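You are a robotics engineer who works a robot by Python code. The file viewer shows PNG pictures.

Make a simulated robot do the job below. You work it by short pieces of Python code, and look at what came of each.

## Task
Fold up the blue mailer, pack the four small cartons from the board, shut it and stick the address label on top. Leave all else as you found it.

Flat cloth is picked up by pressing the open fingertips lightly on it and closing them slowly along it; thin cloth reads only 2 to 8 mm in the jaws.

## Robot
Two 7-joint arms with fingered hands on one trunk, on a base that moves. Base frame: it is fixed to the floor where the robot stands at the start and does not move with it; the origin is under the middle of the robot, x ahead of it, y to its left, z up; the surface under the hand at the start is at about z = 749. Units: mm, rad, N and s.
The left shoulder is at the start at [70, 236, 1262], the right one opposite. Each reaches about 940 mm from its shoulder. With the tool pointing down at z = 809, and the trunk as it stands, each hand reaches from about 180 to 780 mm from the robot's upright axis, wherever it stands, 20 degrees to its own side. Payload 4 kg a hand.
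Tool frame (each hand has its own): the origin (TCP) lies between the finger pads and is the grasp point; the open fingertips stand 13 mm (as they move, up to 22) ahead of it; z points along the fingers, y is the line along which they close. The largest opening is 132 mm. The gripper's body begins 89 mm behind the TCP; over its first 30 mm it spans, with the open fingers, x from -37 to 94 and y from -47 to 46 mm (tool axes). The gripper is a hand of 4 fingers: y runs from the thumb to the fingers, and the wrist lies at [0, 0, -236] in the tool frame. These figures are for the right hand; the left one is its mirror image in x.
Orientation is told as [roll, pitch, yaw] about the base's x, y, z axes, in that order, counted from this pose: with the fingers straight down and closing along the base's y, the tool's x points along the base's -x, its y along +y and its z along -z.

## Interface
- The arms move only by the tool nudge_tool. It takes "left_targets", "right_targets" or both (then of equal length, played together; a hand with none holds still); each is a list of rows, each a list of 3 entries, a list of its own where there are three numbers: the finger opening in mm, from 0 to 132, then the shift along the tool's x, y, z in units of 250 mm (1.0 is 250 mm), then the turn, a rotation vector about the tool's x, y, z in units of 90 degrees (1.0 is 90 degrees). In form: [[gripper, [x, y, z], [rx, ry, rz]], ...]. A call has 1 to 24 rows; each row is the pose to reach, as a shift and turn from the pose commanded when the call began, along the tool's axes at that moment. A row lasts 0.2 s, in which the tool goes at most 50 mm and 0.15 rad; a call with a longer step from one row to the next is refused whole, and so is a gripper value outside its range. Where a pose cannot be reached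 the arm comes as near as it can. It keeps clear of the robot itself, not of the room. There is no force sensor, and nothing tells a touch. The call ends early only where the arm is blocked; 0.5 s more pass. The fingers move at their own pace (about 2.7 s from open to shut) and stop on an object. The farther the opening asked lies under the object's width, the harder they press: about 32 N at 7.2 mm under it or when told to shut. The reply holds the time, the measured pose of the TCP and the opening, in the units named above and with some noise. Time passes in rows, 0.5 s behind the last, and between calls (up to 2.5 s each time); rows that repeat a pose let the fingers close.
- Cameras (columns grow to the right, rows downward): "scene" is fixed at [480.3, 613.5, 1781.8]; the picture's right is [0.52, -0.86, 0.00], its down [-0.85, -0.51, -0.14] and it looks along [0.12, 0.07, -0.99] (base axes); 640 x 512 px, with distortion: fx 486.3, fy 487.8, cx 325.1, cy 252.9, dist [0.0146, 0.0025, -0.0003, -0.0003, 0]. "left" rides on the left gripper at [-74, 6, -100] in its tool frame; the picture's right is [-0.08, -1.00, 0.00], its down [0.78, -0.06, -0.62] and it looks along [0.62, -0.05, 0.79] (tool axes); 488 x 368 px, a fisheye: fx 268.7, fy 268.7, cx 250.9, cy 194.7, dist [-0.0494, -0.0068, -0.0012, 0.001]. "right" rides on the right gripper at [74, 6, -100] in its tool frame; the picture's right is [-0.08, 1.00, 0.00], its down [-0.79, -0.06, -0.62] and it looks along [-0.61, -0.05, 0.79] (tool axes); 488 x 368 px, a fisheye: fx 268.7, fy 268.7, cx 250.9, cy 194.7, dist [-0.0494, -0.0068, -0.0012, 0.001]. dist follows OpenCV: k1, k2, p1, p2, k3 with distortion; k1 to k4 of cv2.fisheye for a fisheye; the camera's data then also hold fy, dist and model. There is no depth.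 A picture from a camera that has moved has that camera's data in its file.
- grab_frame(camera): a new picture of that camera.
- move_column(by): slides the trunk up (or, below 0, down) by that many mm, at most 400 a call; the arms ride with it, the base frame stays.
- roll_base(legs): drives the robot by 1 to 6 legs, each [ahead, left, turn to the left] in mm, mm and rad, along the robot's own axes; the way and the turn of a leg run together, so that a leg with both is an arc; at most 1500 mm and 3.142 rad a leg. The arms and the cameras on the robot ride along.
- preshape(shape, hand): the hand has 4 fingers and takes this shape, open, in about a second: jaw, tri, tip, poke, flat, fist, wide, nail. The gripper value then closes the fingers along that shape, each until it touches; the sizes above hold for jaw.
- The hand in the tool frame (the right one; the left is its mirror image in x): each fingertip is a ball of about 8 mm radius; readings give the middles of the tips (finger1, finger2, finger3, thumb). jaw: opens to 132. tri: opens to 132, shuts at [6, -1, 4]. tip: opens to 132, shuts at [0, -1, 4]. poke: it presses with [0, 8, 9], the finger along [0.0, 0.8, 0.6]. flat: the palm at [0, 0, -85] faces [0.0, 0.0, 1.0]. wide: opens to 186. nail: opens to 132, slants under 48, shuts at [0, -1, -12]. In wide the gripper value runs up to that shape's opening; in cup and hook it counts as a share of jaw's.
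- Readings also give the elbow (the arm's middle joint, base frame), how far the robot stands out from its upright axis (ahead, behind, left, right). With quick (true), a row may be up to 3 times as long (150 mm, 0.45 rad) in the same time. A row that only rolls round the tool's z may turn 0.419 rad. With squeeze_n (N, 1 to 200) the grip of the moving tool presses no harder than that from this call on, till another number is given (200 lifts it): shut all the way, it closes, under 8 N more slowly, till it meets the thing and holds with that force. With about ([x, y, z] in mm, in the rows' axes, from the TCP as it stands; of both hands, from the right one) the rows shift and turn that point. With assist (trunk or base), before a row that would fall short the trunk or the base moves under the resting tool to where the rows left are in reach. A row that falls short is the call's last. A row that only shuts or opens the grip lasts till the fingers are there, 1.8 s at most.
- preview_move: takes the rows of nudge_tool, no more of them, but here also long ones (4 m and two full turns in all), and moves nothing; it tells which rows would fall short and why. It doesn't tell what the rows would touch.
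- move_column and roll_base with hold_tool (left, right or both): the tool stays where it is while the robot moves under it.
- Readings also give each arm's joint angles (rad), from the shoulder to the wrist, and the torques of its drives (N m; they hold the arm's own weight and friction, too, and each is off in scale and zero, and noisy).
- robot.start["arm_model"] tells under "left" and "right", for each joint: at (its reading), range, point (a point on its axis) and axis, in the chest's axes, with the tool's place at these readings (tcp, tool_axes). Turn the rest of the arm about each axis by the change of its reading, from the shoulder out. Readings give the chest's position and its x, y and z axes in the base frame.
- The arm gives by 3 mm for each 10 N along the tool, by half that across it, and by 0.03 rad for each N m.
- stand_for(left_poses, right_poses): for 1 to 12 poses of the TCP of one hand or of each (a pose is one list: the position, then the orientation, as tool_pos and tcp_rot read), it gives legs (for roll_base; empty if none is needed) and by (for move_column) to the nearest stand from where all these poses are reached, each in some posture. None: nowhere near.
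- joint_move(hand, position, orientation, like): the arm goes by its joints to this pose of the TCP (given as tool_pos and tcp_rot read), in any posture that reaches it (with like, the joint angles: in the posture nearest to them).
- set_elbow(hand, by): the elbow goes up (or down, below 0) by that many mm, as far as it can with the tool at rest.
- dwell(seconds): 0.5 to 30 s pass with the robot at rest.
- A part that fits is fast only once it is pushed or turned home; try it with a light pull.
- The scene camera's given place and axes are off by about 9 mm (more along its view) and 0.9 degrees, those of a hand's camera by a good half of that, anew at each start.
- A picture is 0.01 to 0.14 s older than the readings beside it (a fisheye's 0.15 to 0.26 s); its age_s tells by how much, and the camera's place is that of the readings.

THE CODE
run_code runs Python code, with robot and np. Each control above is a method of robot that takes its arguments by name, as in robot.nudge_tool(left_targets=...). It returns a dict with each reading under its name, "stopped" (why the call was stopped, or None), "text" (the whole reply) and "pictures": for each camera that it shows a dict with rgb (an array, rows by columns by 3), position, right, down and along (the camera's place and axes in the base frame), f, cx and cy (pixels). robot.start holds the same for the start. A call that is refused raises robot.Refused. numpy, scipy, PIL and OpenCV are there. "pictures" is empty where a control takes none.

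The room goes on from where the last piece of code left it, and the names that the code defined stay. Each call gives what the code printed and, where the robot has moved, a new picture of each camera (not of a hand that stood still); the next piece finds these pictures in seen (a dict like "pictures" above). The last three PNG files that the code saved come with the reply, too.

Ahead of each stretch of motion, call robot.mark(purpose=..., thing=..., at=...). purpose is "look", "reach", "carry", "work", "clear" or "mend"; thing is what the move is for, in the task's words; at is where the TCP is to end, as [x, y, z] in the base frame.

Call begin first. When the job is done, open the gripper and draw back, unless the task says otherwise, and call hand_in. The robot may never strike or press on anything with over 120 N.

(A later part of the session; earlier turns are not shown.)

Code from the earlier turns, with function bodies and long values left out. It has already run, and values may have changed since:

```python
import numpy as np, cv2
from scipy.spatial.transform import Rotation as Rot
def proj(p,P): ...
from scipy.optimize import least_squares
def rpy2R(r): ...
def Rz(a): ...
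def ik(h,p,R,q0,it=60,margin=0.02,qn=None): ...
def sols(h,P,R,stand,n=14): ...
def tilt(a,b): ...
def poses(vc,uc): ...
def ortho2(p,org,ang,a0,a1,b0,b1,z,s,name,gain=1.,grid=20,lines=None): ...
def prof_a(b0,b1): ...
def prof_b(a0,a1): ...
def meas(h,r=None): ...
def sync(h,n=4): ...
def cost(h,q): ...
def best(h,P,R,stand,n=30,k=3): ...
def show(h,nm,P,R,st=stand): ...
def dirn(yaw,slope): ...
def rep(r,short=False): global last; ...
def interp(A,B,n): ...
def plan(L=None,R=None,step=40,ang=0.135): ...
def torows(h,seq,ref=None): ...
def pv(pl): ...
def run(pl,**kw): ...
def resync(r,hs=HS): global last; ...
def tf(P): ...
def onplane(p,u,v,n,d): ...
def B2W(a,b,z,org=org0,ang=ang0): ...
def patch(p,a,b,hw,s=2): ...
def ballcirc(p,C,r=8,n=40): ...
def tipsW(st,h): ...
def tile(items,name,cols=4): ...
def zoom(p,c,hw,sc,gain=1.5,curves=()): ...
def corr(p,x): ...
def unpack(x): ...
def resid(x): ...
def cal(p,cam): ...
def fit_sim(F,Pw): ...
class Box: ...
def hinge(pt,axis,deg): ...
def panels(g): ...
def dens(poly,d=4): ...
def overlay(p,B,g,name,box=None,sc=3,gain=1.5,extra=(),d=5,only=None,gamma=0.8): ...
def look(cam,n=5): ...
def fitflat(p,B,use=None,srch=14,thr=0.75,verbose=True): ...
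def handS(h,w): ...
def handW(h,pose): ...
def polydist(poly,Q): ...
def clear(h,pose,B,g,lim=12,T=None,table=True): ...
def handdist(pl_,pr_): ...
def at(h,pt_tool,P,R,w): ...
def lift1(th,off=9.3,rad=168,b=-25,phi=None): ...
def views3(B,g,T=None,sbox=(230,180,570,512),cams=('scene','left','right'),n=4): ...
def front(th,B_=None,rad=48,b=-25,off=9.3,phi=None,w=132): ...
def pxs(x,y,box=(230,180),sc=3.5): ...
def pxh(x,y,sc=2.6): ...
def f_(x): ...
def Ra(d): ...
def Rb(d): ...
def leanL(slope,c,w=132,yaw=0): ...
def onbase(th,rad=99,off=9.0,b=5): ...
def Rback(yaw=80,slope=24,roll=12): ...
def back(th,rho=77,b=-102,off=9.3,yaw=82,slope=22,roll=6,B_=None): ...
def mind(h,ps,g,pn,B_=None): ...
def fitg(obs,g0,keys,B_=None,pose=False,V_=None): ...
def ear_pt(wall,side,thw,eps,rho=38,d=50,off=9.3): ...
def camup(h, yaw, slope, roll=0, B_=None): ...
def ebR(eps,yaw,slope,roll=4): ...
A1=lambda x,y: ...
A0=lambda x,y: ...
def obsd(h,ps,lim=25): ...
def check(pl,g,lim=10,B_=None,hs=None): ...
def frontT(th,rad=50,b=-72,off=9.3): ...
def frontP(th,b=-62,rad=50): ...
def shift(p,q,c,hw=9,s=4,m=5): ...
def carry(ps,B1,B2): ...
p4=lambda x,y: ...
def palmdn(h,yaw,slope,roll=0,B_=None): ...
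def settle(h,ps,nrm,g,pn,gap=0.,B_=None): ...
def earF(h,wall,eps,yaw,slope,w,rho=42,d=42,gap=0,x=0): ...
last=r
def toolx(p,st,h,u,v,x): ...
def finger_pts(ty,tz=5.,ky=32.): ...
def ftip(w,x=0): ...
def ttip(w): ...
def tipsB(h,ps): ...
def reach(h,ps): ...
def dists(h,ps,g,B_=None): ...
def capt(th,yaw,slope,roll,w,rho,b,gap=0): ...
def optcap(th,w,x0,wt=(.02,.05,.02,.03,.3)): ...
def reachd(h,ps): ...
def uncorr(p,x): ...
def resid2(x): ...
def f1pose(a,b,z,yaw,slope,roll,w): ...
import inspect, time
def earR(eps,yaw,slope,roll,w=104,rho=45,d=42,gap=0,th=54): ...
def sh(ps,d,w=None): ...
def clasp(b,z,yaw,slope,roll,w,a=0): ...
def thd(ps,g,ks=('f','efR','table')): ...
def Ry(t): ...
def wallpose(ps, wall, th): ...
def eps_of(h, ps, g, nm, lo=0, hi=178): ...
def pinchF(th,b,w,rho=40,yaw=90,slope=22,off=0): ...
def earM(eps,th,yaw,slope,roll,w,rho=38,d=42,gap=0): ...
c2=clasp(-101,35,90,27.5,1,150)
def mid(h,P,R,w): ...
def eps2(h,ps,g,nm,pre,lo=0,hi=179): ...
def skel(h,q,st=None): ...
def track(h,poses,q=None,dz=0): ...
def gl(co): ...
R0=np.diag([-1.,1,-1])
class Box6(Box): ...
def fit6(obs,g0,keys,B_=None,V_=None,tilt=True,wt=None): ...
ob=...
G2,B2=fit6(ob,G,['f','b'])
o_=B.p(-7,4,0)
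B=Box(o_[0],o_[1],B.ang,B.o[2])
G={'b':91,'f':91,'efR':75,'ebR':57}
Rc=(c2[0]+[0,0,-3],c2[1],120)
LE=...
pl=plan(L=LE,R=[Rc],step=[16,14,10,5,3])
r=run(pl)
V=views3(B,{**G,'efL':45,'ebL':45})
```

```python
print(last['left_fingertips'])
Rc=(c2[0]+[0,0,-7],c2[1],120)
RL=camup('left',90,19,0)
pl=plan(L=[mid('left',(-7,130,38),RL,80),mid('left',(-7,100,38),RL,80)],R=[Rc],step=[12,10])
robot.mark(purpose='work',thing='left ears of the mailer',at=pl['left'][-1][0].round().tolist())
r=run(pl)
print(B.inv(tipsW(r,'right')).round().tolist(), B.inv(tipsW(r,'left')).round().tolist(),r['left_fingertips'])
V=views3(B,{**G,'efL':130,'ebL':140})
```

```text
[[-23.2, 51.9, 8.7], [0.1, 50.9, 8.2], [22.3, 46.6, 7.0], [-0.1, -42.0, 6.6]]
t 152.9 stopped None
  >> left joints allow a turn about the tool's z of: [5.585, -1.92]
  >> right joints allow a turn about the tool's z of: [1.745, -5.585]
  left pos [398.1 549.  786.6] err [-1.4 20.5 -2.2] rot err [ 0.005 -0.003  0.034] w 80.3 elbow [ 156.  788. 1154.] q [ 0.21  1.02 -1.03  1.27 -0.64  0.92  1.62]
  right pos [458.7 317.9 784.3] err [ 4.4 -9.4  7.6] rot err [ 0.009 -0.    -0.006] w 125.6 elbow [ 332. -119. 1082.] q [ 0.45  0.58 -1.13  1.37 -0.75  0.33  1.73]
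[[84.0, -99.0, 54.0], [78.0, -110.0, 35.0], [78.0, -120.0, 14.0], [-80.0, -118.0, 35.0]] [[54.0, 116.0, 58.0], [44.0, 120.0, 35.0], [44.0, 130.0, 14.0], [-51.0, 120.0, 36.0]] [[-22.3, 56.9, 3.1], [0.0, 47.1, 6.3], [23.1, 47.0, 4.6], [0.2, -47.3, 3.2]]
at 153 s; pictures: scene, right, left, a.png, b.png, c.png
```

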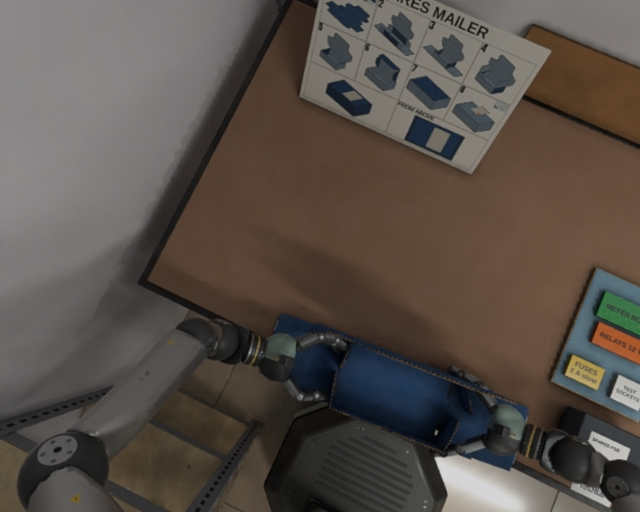

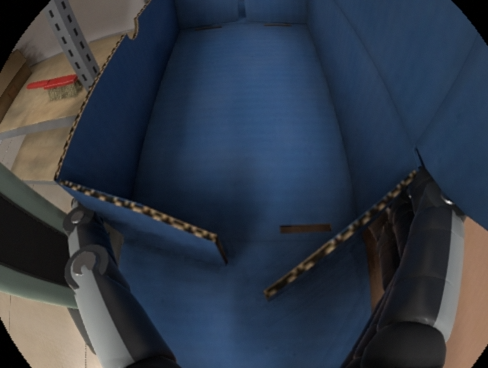

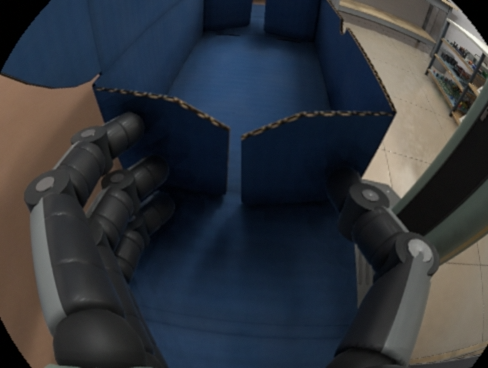

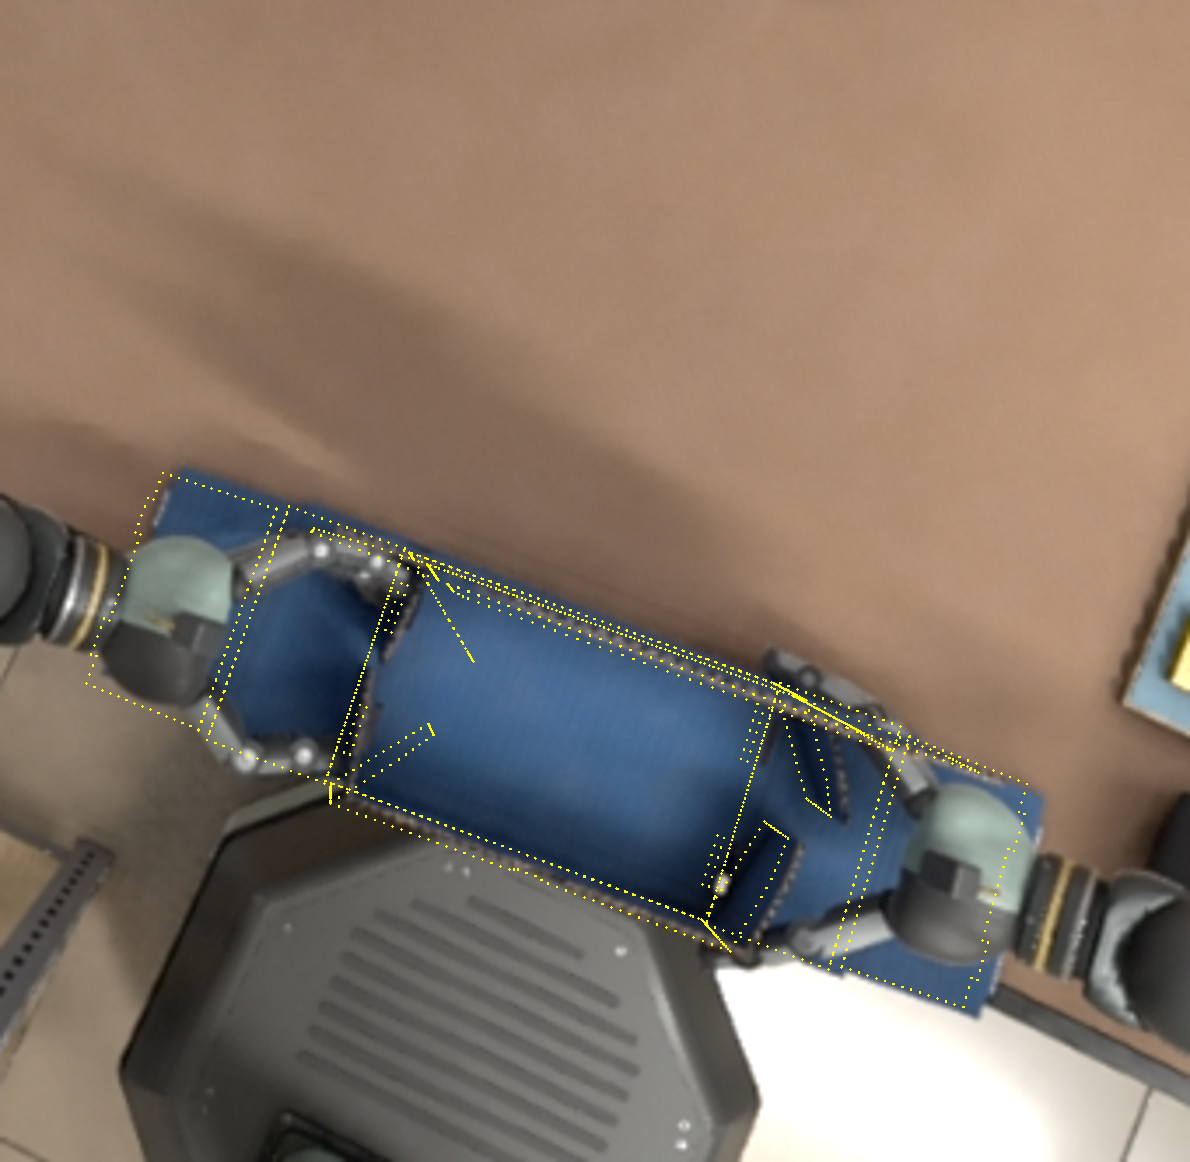

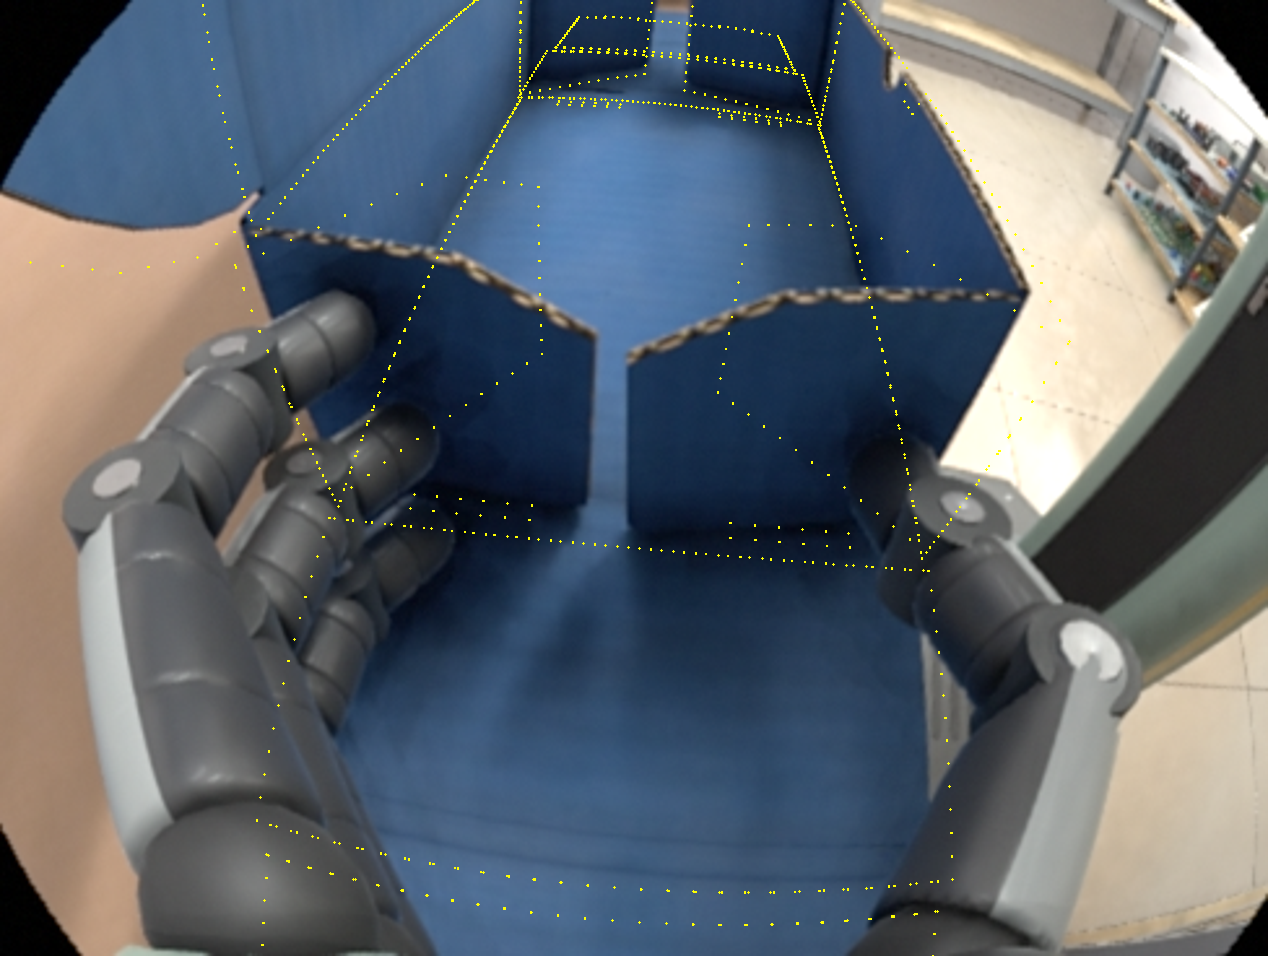

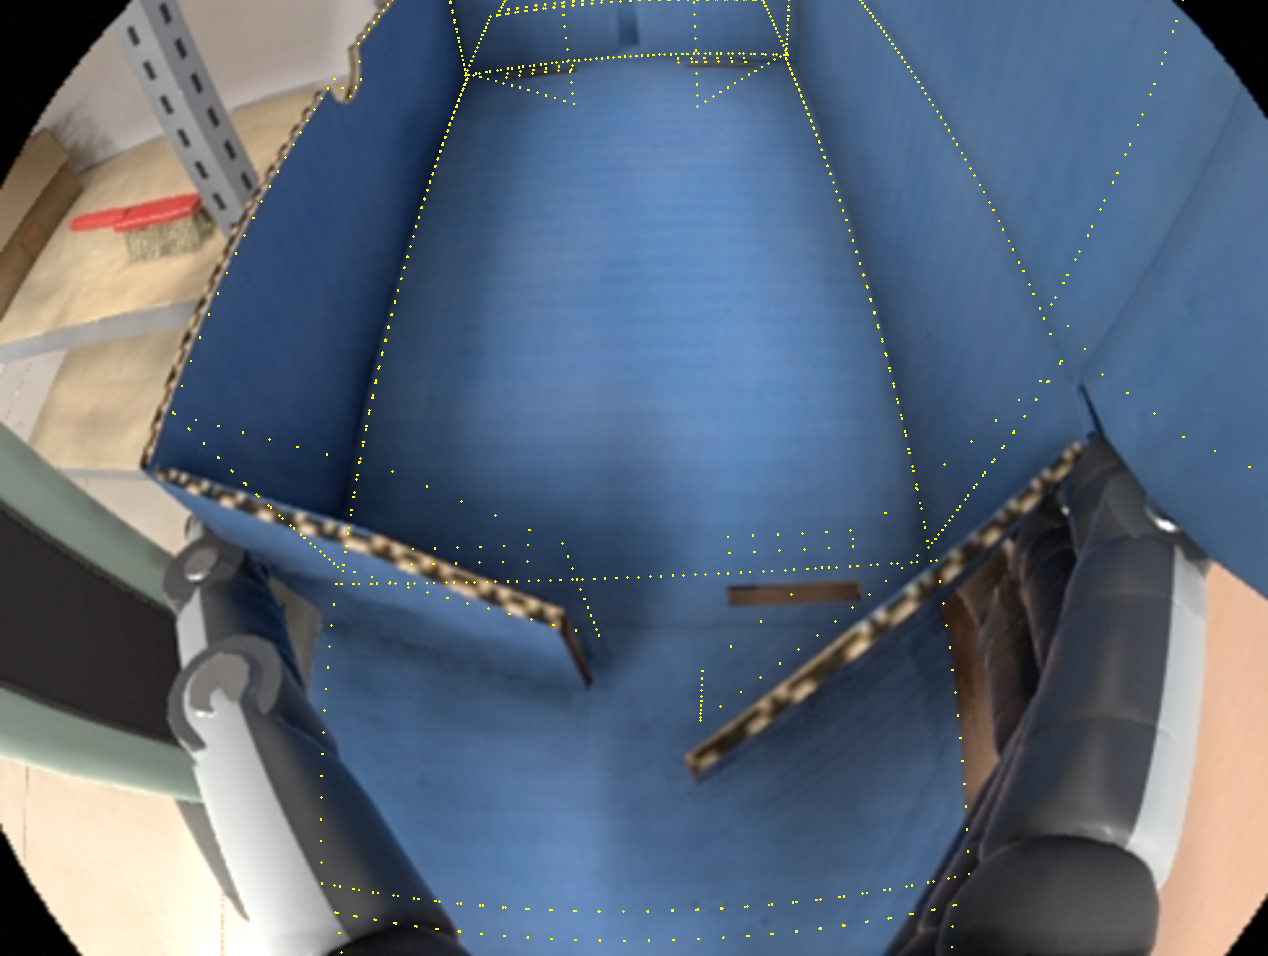

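```python
pl=plan(L=[mid('left',(-4,136,38),RL,60)],R=[Rc],step=[12])
pl={h:s+[s[-1]] for h,s in pl.items()}
robot.mark(purpose='mend',thing='left ears of the mailer',at=pl['left'][-1][0].round().tolist())
r=run(pl,squeeze_n=11)
print(B.inv(tipsW(r,'right')).round().tolist(), B.inv(tipsW(r,'left')).round().tolist(),r['left_fingertips'])
V=views3(B,{**G,'efL':75,'ebL':75})
```

```text
t 154.4 stopped None
  >> left joints allow a turn about the tool's z of: [5.76, -1.92]
  >> right joints allow a turn about the tool's z of: [1.745, -5.585]
  left pos [396.8 564.9 789.5] err [1.4 0.5 0.7] rot err [ 0.004 -0.003  0.003] w 58.7 elbow [ 167.  787. 1160.] q [ 0.28  1.02 -1.1   1.2  -0.7   0.98  1.56]
  right pos [455.3 326.  785. ] err [ 1.  -1.3  8.3] rot err [0.009 0.002 0.013] w 128.5 elbow [ 333. -113. 1083.] q [ 0.46  0.56 -1.14  1.37 -0.76  0.32  1.73]
[[83.0, -90.0, 55.0], [77.0, -100.0, 35.0], [77.0, -110.0, 14.0], [-82.0, -111.0, 37.0]] [[34.0, 128.0, 61.0], [37.0, 136.0, 38.0], [37.0, 143.0, 16.0], [-40.0, 136.0, 38.0]] [[-23.2, 35.2, 5.0], [0.9, 38.1, 5.2], [23.5, 38.1, 5.3], [0.3, -38.5, 4.3]]
at 154 s; pictures: scene, right, left, a.png, b.png, c.png
```

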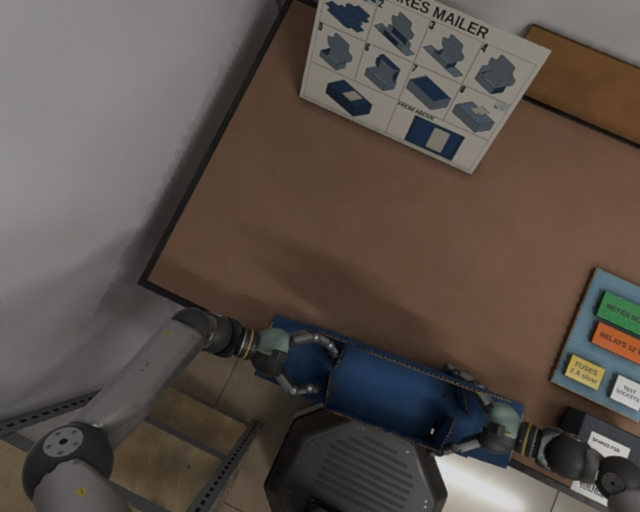

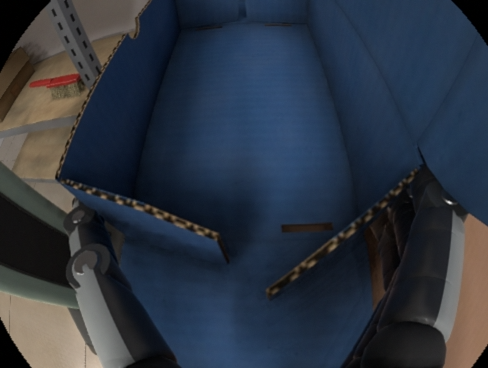

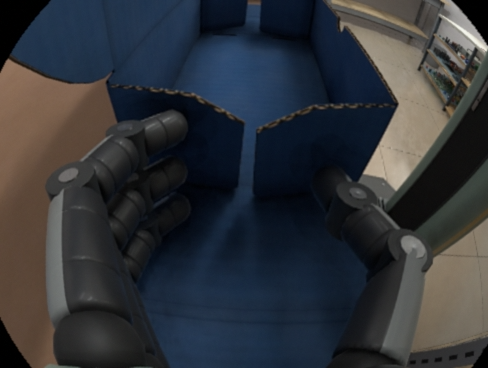

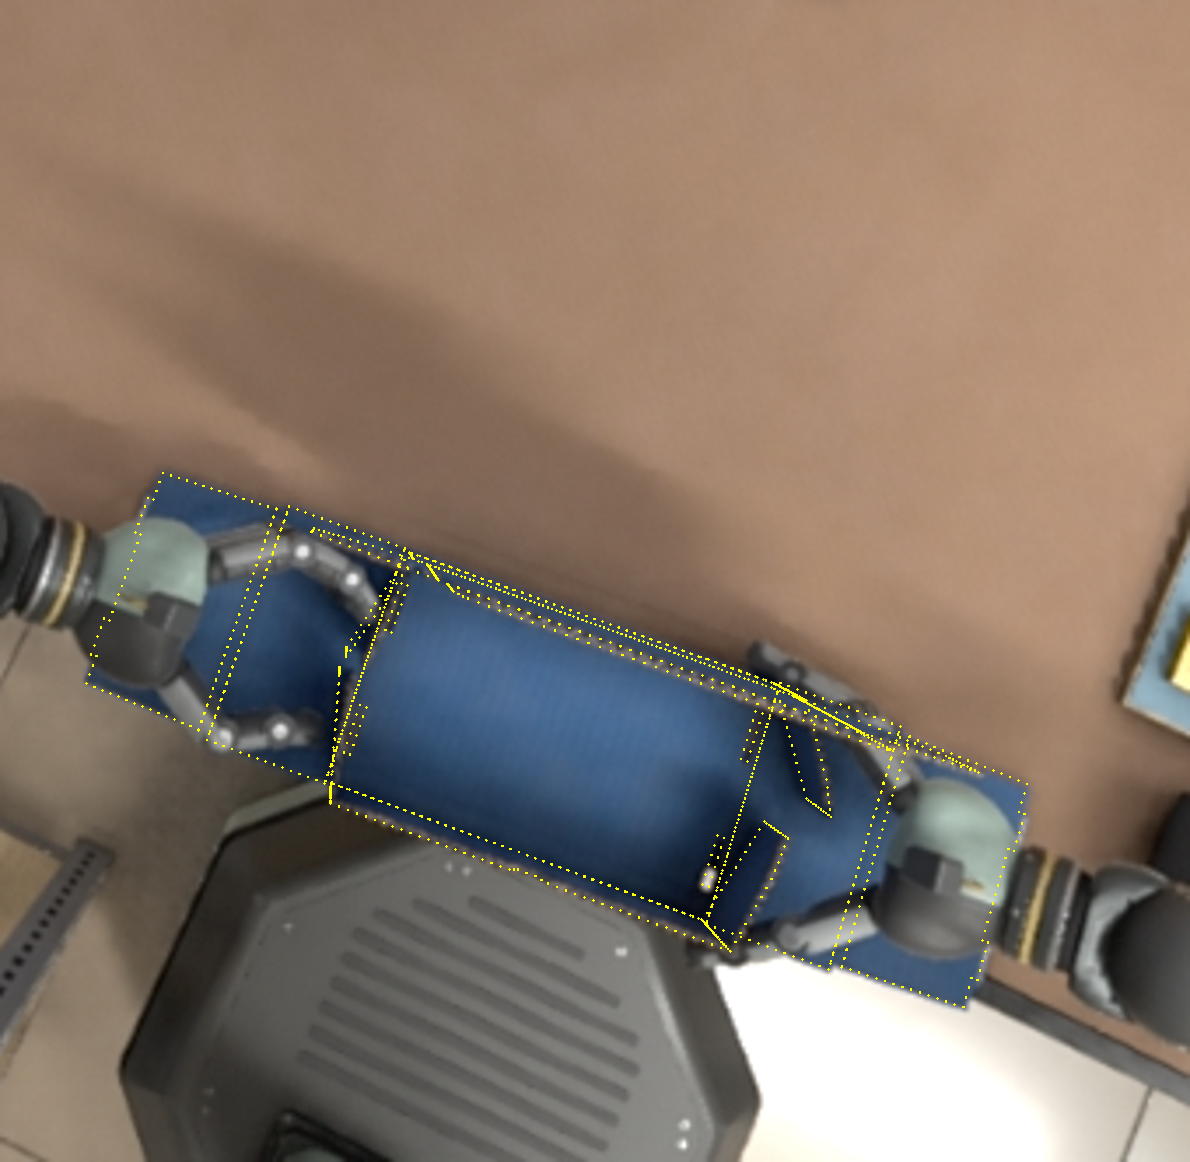

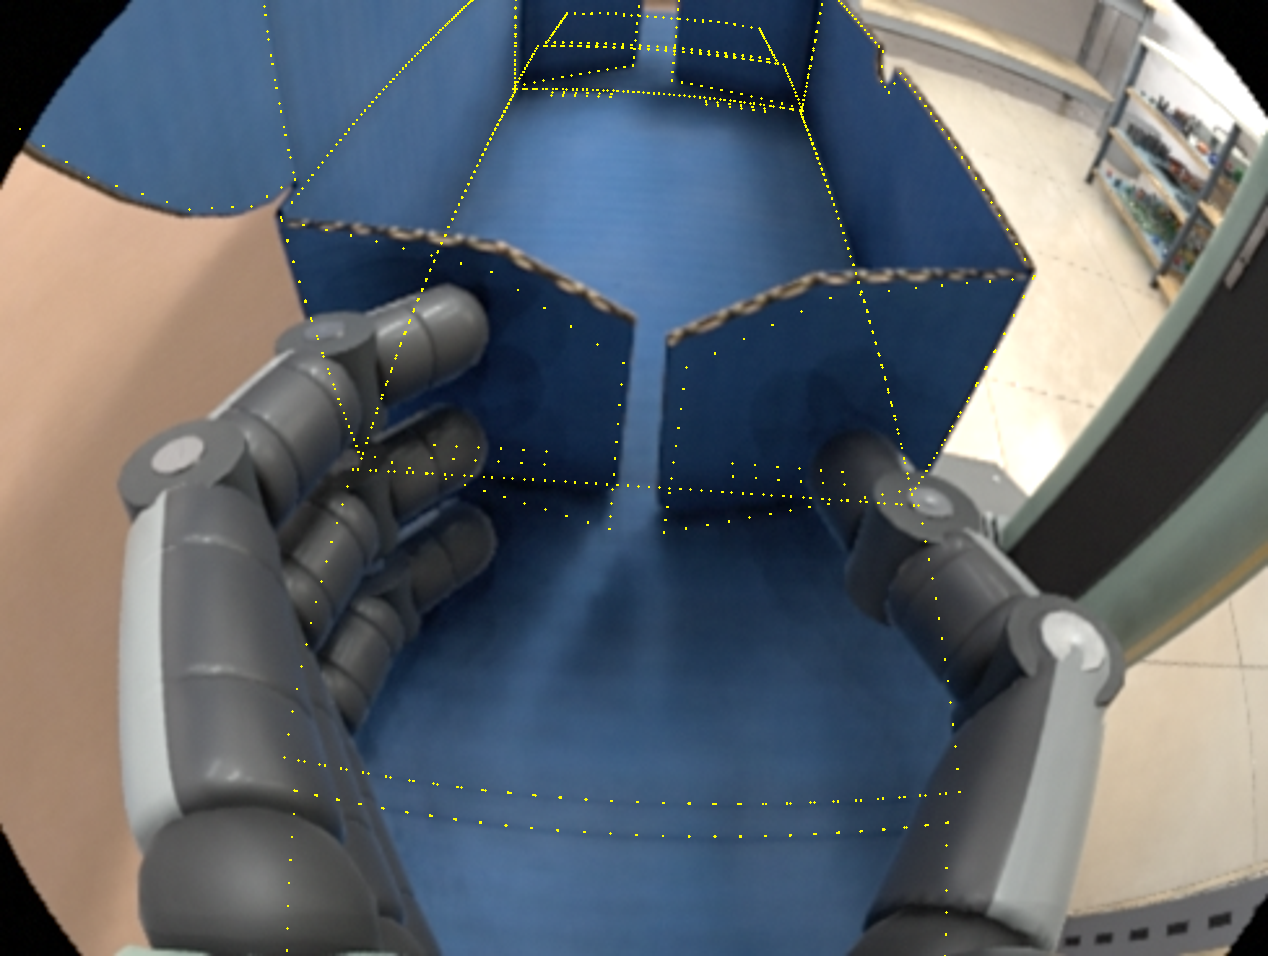

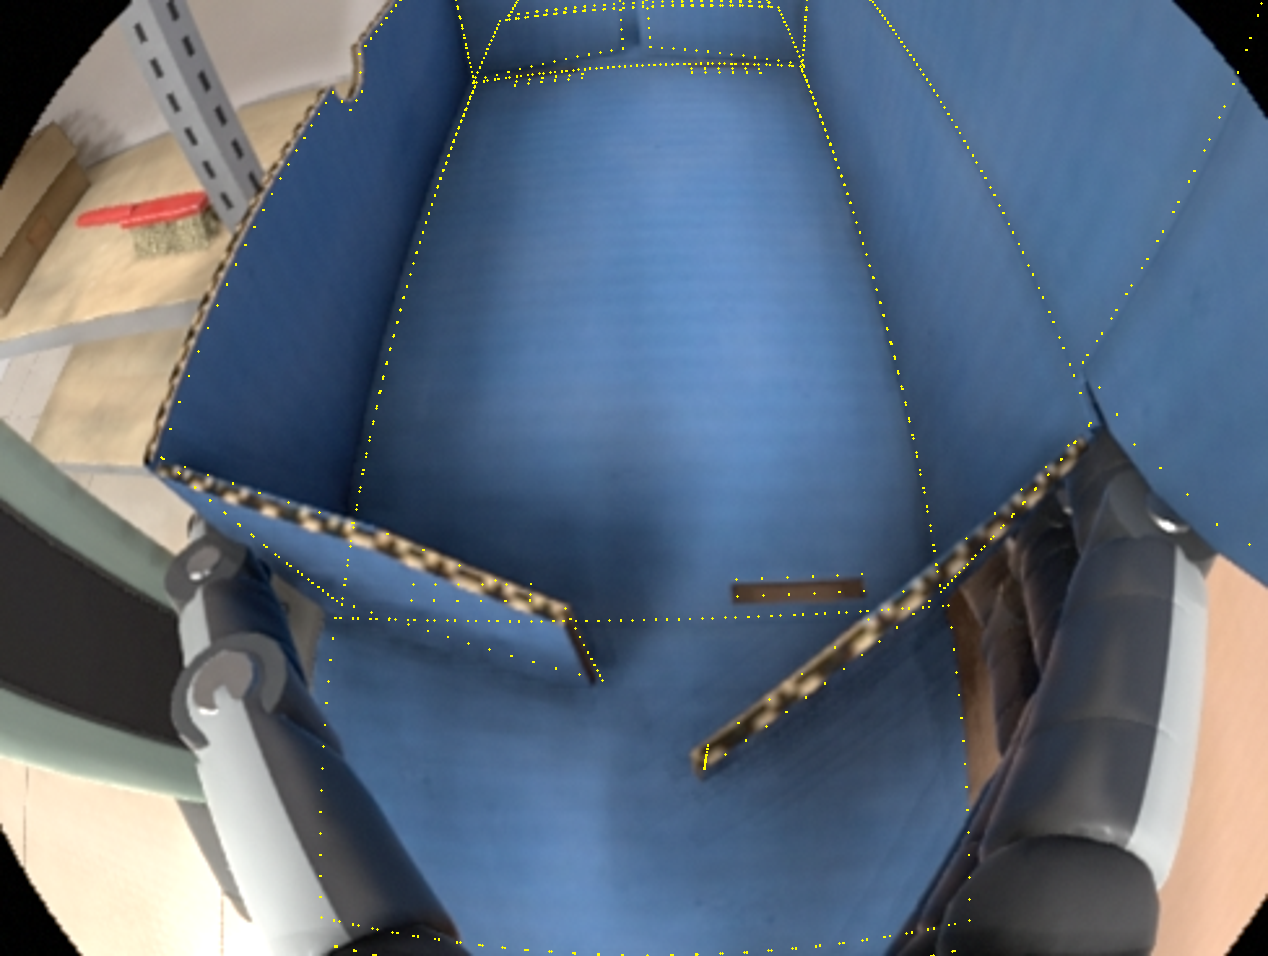

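```python
ps=mid('left',(-1,123,38),camup('left',85,19,0),60); print(tipsB('left',ps),eps2('left',ps,G,'ebL','f'),eps2('left',ps,G,'efL','th'))
pl=plan(L=[ps],step=[5])
robot.mark(purpose='work',thing='left ears of the mailer',at=ps[0].round().tolist())
r=run(pl)
print(B.inv(tipsW(r,'right')).round().tolist(), B.inv(tipsW(r,'left')).round().tolist(),r['left_fingertips'])
V=views3(B,{**G,'efL':95,'ebL':95})
```

```text
{'f1tip': [39.0, 118.0, 60.0], 'f2tip': [38.0, 126.0, 38.0], 'f3tip': [37.0, 133.0, 16.0], 'thtip': [-40.0, 120.0, 38.0]} (100, 'f1tip') (97, 'thtip')
t 155.5 stopped None
  >> left joints allow a turn about the tool's z of: [5.76, -1.92]
  left pos [398.2 561.2 787.9] err [-2.3  9.  -0.9] rot err [ 0.007  0.003 -0.007] w 58.3 elbow [ 146.  791. 1156.] q [ 0.15  1.03 -0.97  1.27 -0.61  0.92  1.65]
  right pos [455.5 325.8 784.9] err [ 1.2 -1.5  8.2] rot err [0.007 0.002 0.009] w 128.6 elbow [ 333. -113. 1083.] q [ 0.45  0.57 -1.14  1.37 -0.76  0.32  1.73]
[[84.0, -90.0, 55.0], [77.0, -101.0, 35.0], [77.0, -111.0, 14.0], [-82.0, -111.0, 37.0]] [[35.0, 127.0, 59.0], [37.0, 135.0, 36.0], [37.0, 142.0, 15.0], [-41.0, 131.0, 38.0]] [[-23.2, 35.2, 5.0], [0.9, 38.1, 5.2], [23.5, 38.1, 5.3], [-0.2, -40.0, 2.4]]
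at 155 s; pictures: scene, left, a.png, b.png, c.png
```

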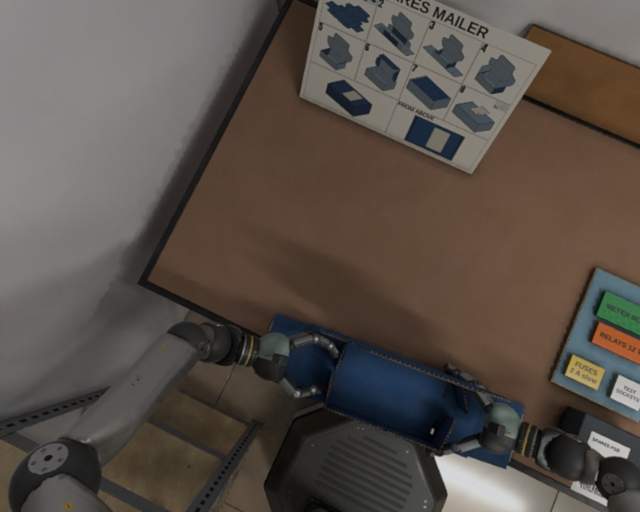

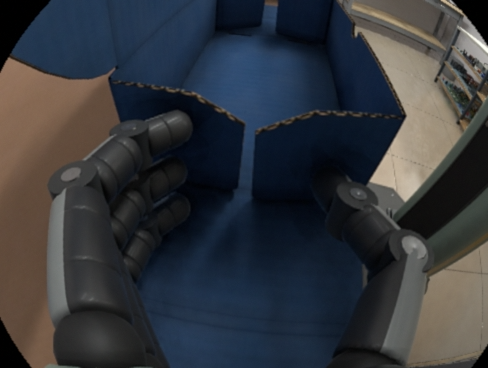

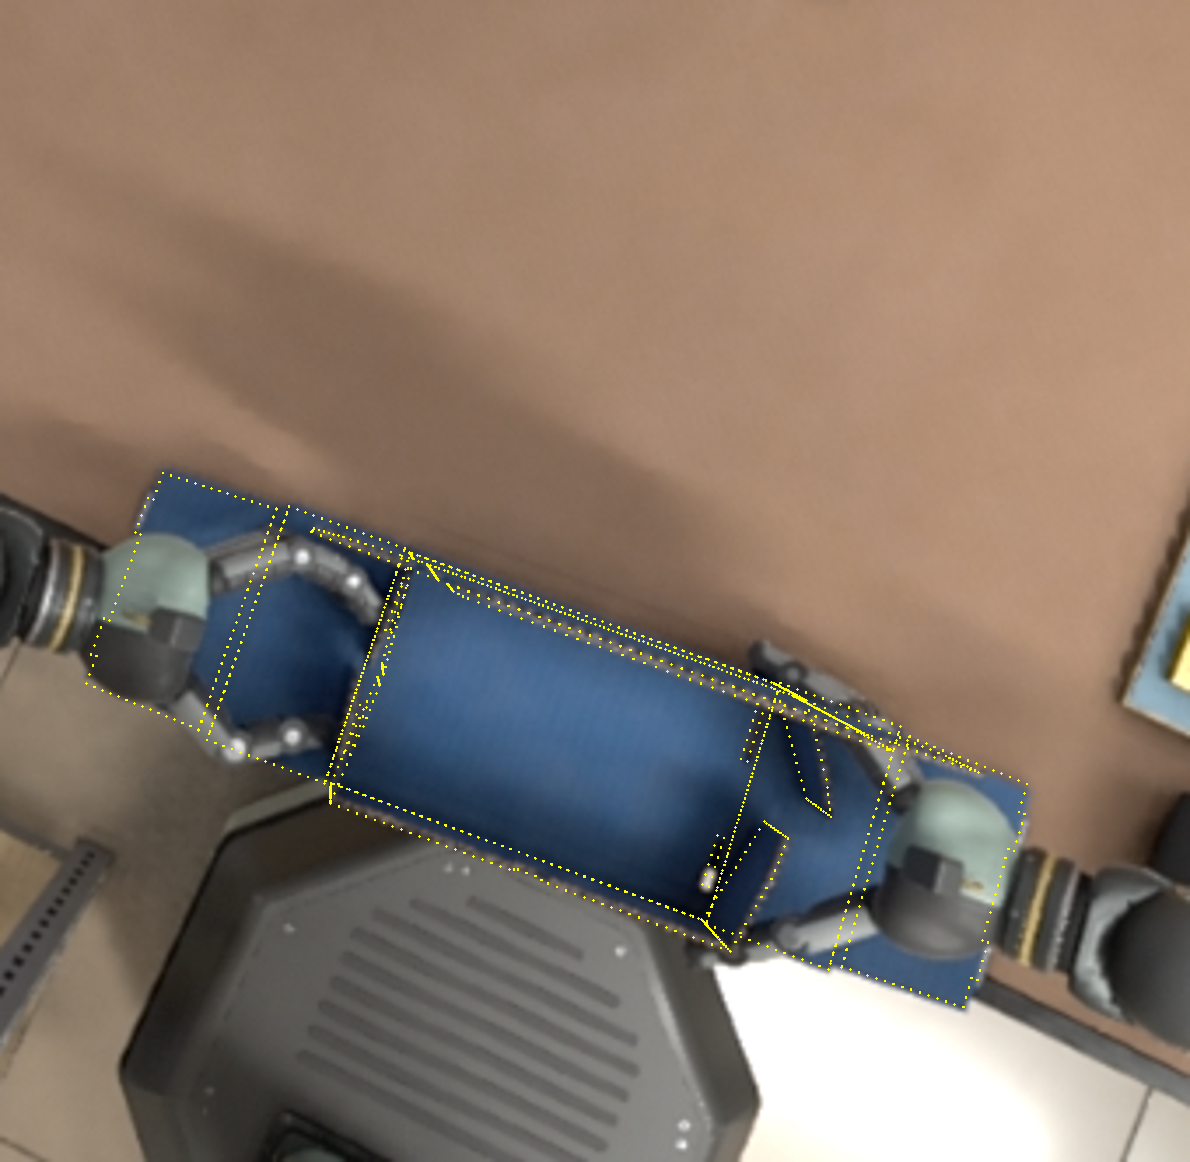

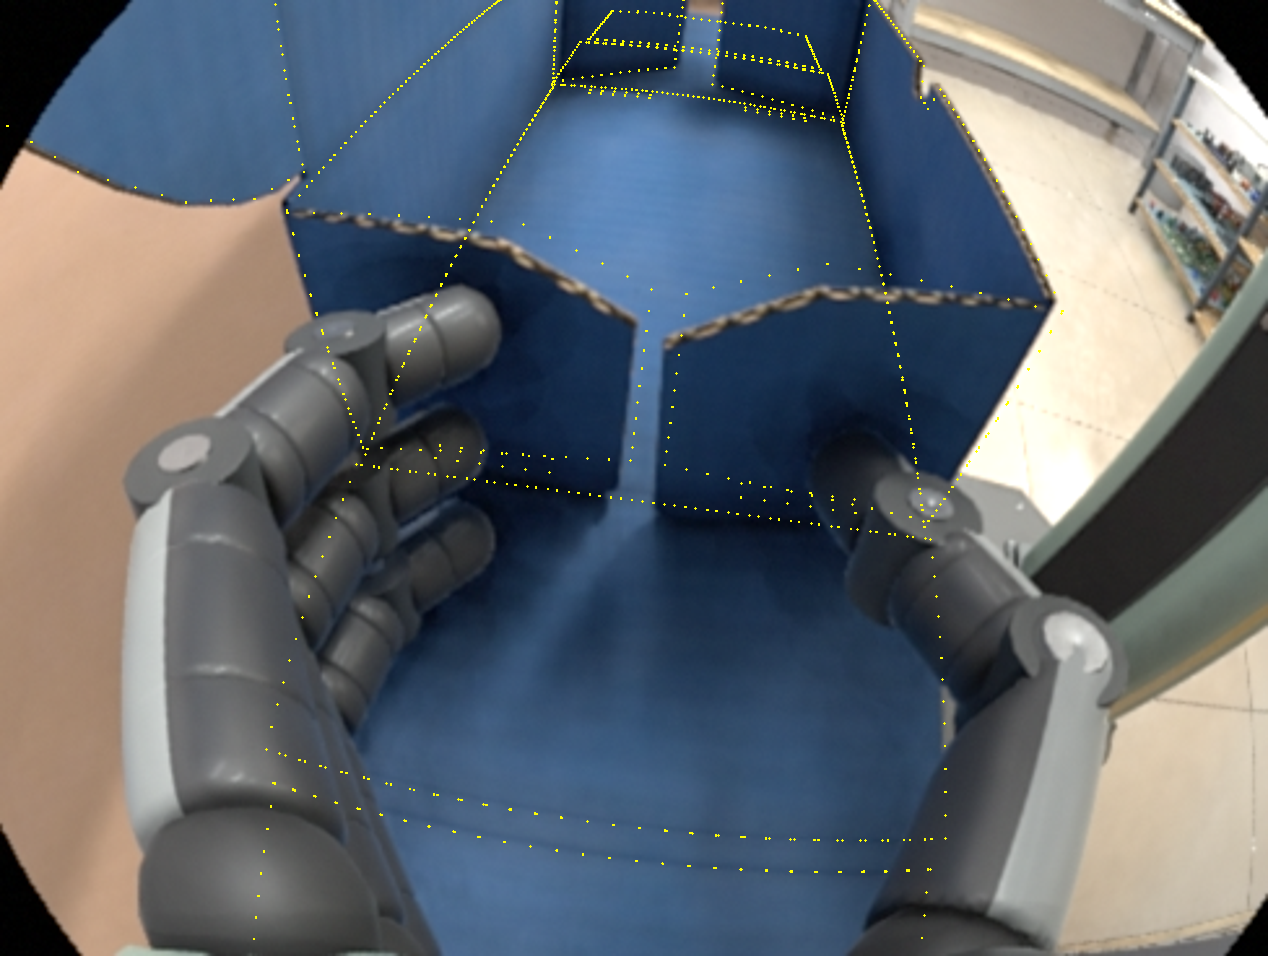

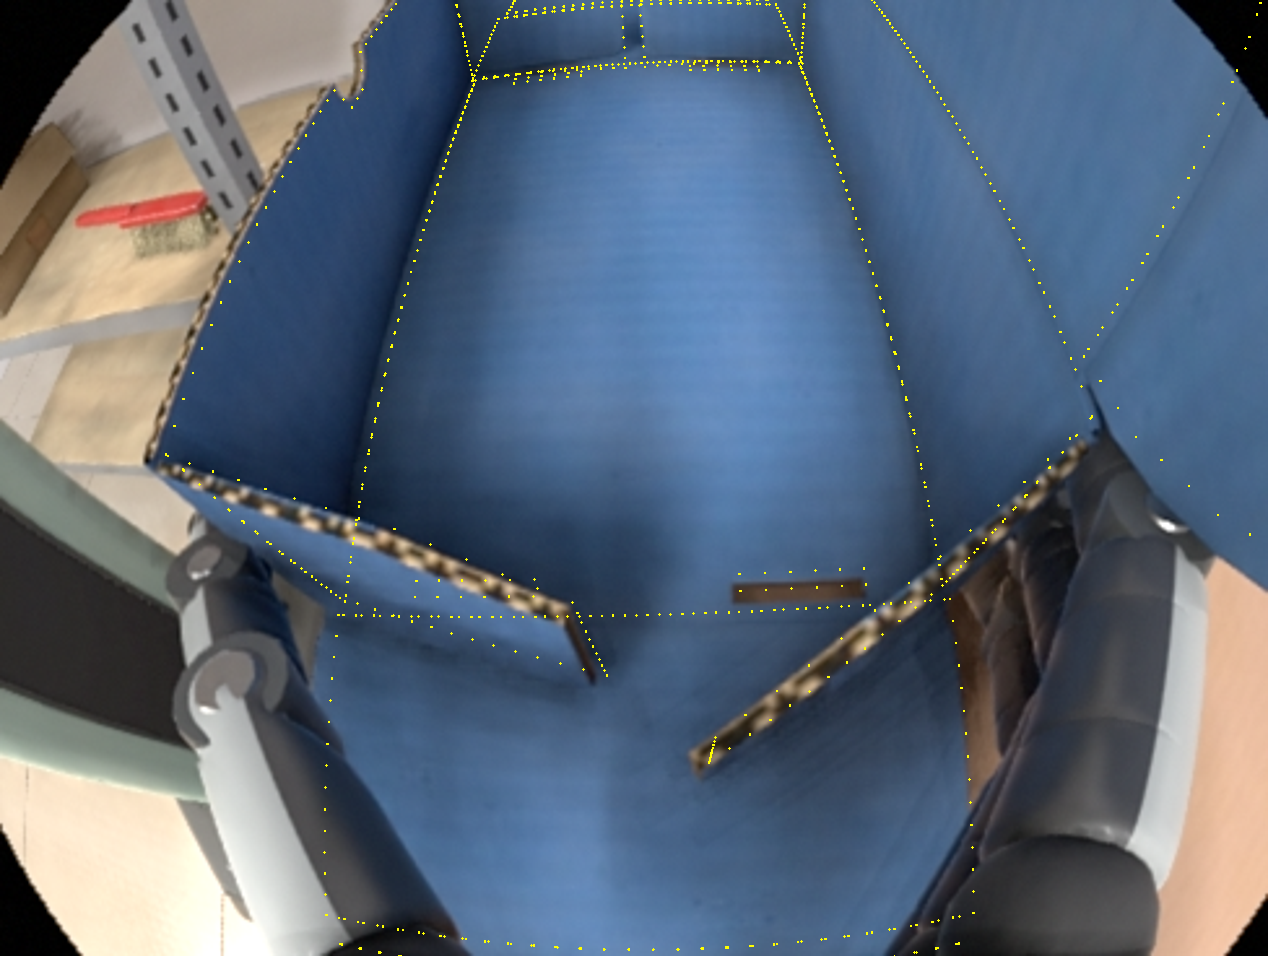

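```python
ps=mid('left',(-1,133,38),camup('left',85,19,0),60)
Rc=(Rc[0],Rc[1],141)
pl=plan(L=[ps],R=[Rc],step=[5]); pl={h:s+[s[-1]] for h,s in pl.items()}
robot.mark(purpose='mend',thing='left ears of the mailer',at=ps[0].round().tolist())
r=run(pl,squeeze_n=200)
print(B.inv(tipsW(r,'right')).round().tolist(), B.inv(tipsW(r,'left')).round().tolist(),r['left_fingertips'],r['right_fingertips'])
V=views3(B,{**G,'efL':83,'ebL':83})
```

```text
t 156.6 stopped None
  >> left joints allow a turn about the tool's z of: [5.76, -1.92]
  >> right joints allow a turn about the tool's z of: [1.745, -5.585]
  left pos [399.8 563.4 788.4] err [ 1.3  1.4 -0.4] rot err [-0.     0.002 -0.001] w 63.5 elbow [ 141.  791. 1157.] q [ 0.15  1.03 -0.96  1.27 -0.61  0.93  1.65]
  right pos [454.1 328.4 777. ] err [-0.2  1.1  0.3] rot err [ 0.001 -0.001  0.003] w 149.1 elbow [ 328. -116. 1079.] q [ 0.44  0.56 -1.14  1.36 -0.74  0.3   1.73]
[[90.0, -91.0, 50.0], [85.0, -99.0, 28.0], [83.0, -109.0, 7.0], [-85.0, -110.0, 30.0]] [[45.0, 129.0, 59.0], [40.0, 137.0, 36.0], [39.0, 144.0, 15.0], [-39.0, 131.0, 38.0]] [[-23.4, 43.3, 5.9], [0.9, 38.1, 5.2], [23.5, 38.1, 5.3], [-0.5, -40.8, 3.9]] [[23.7, 82.7, 0.0], [0.4, 77.3, 3.2], [-23.2, 75.0, 3.5], [0.3, -92.9, -6.9]]
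at 157 s; pictures: scene, right, left, a.png, b.png, c.png
```

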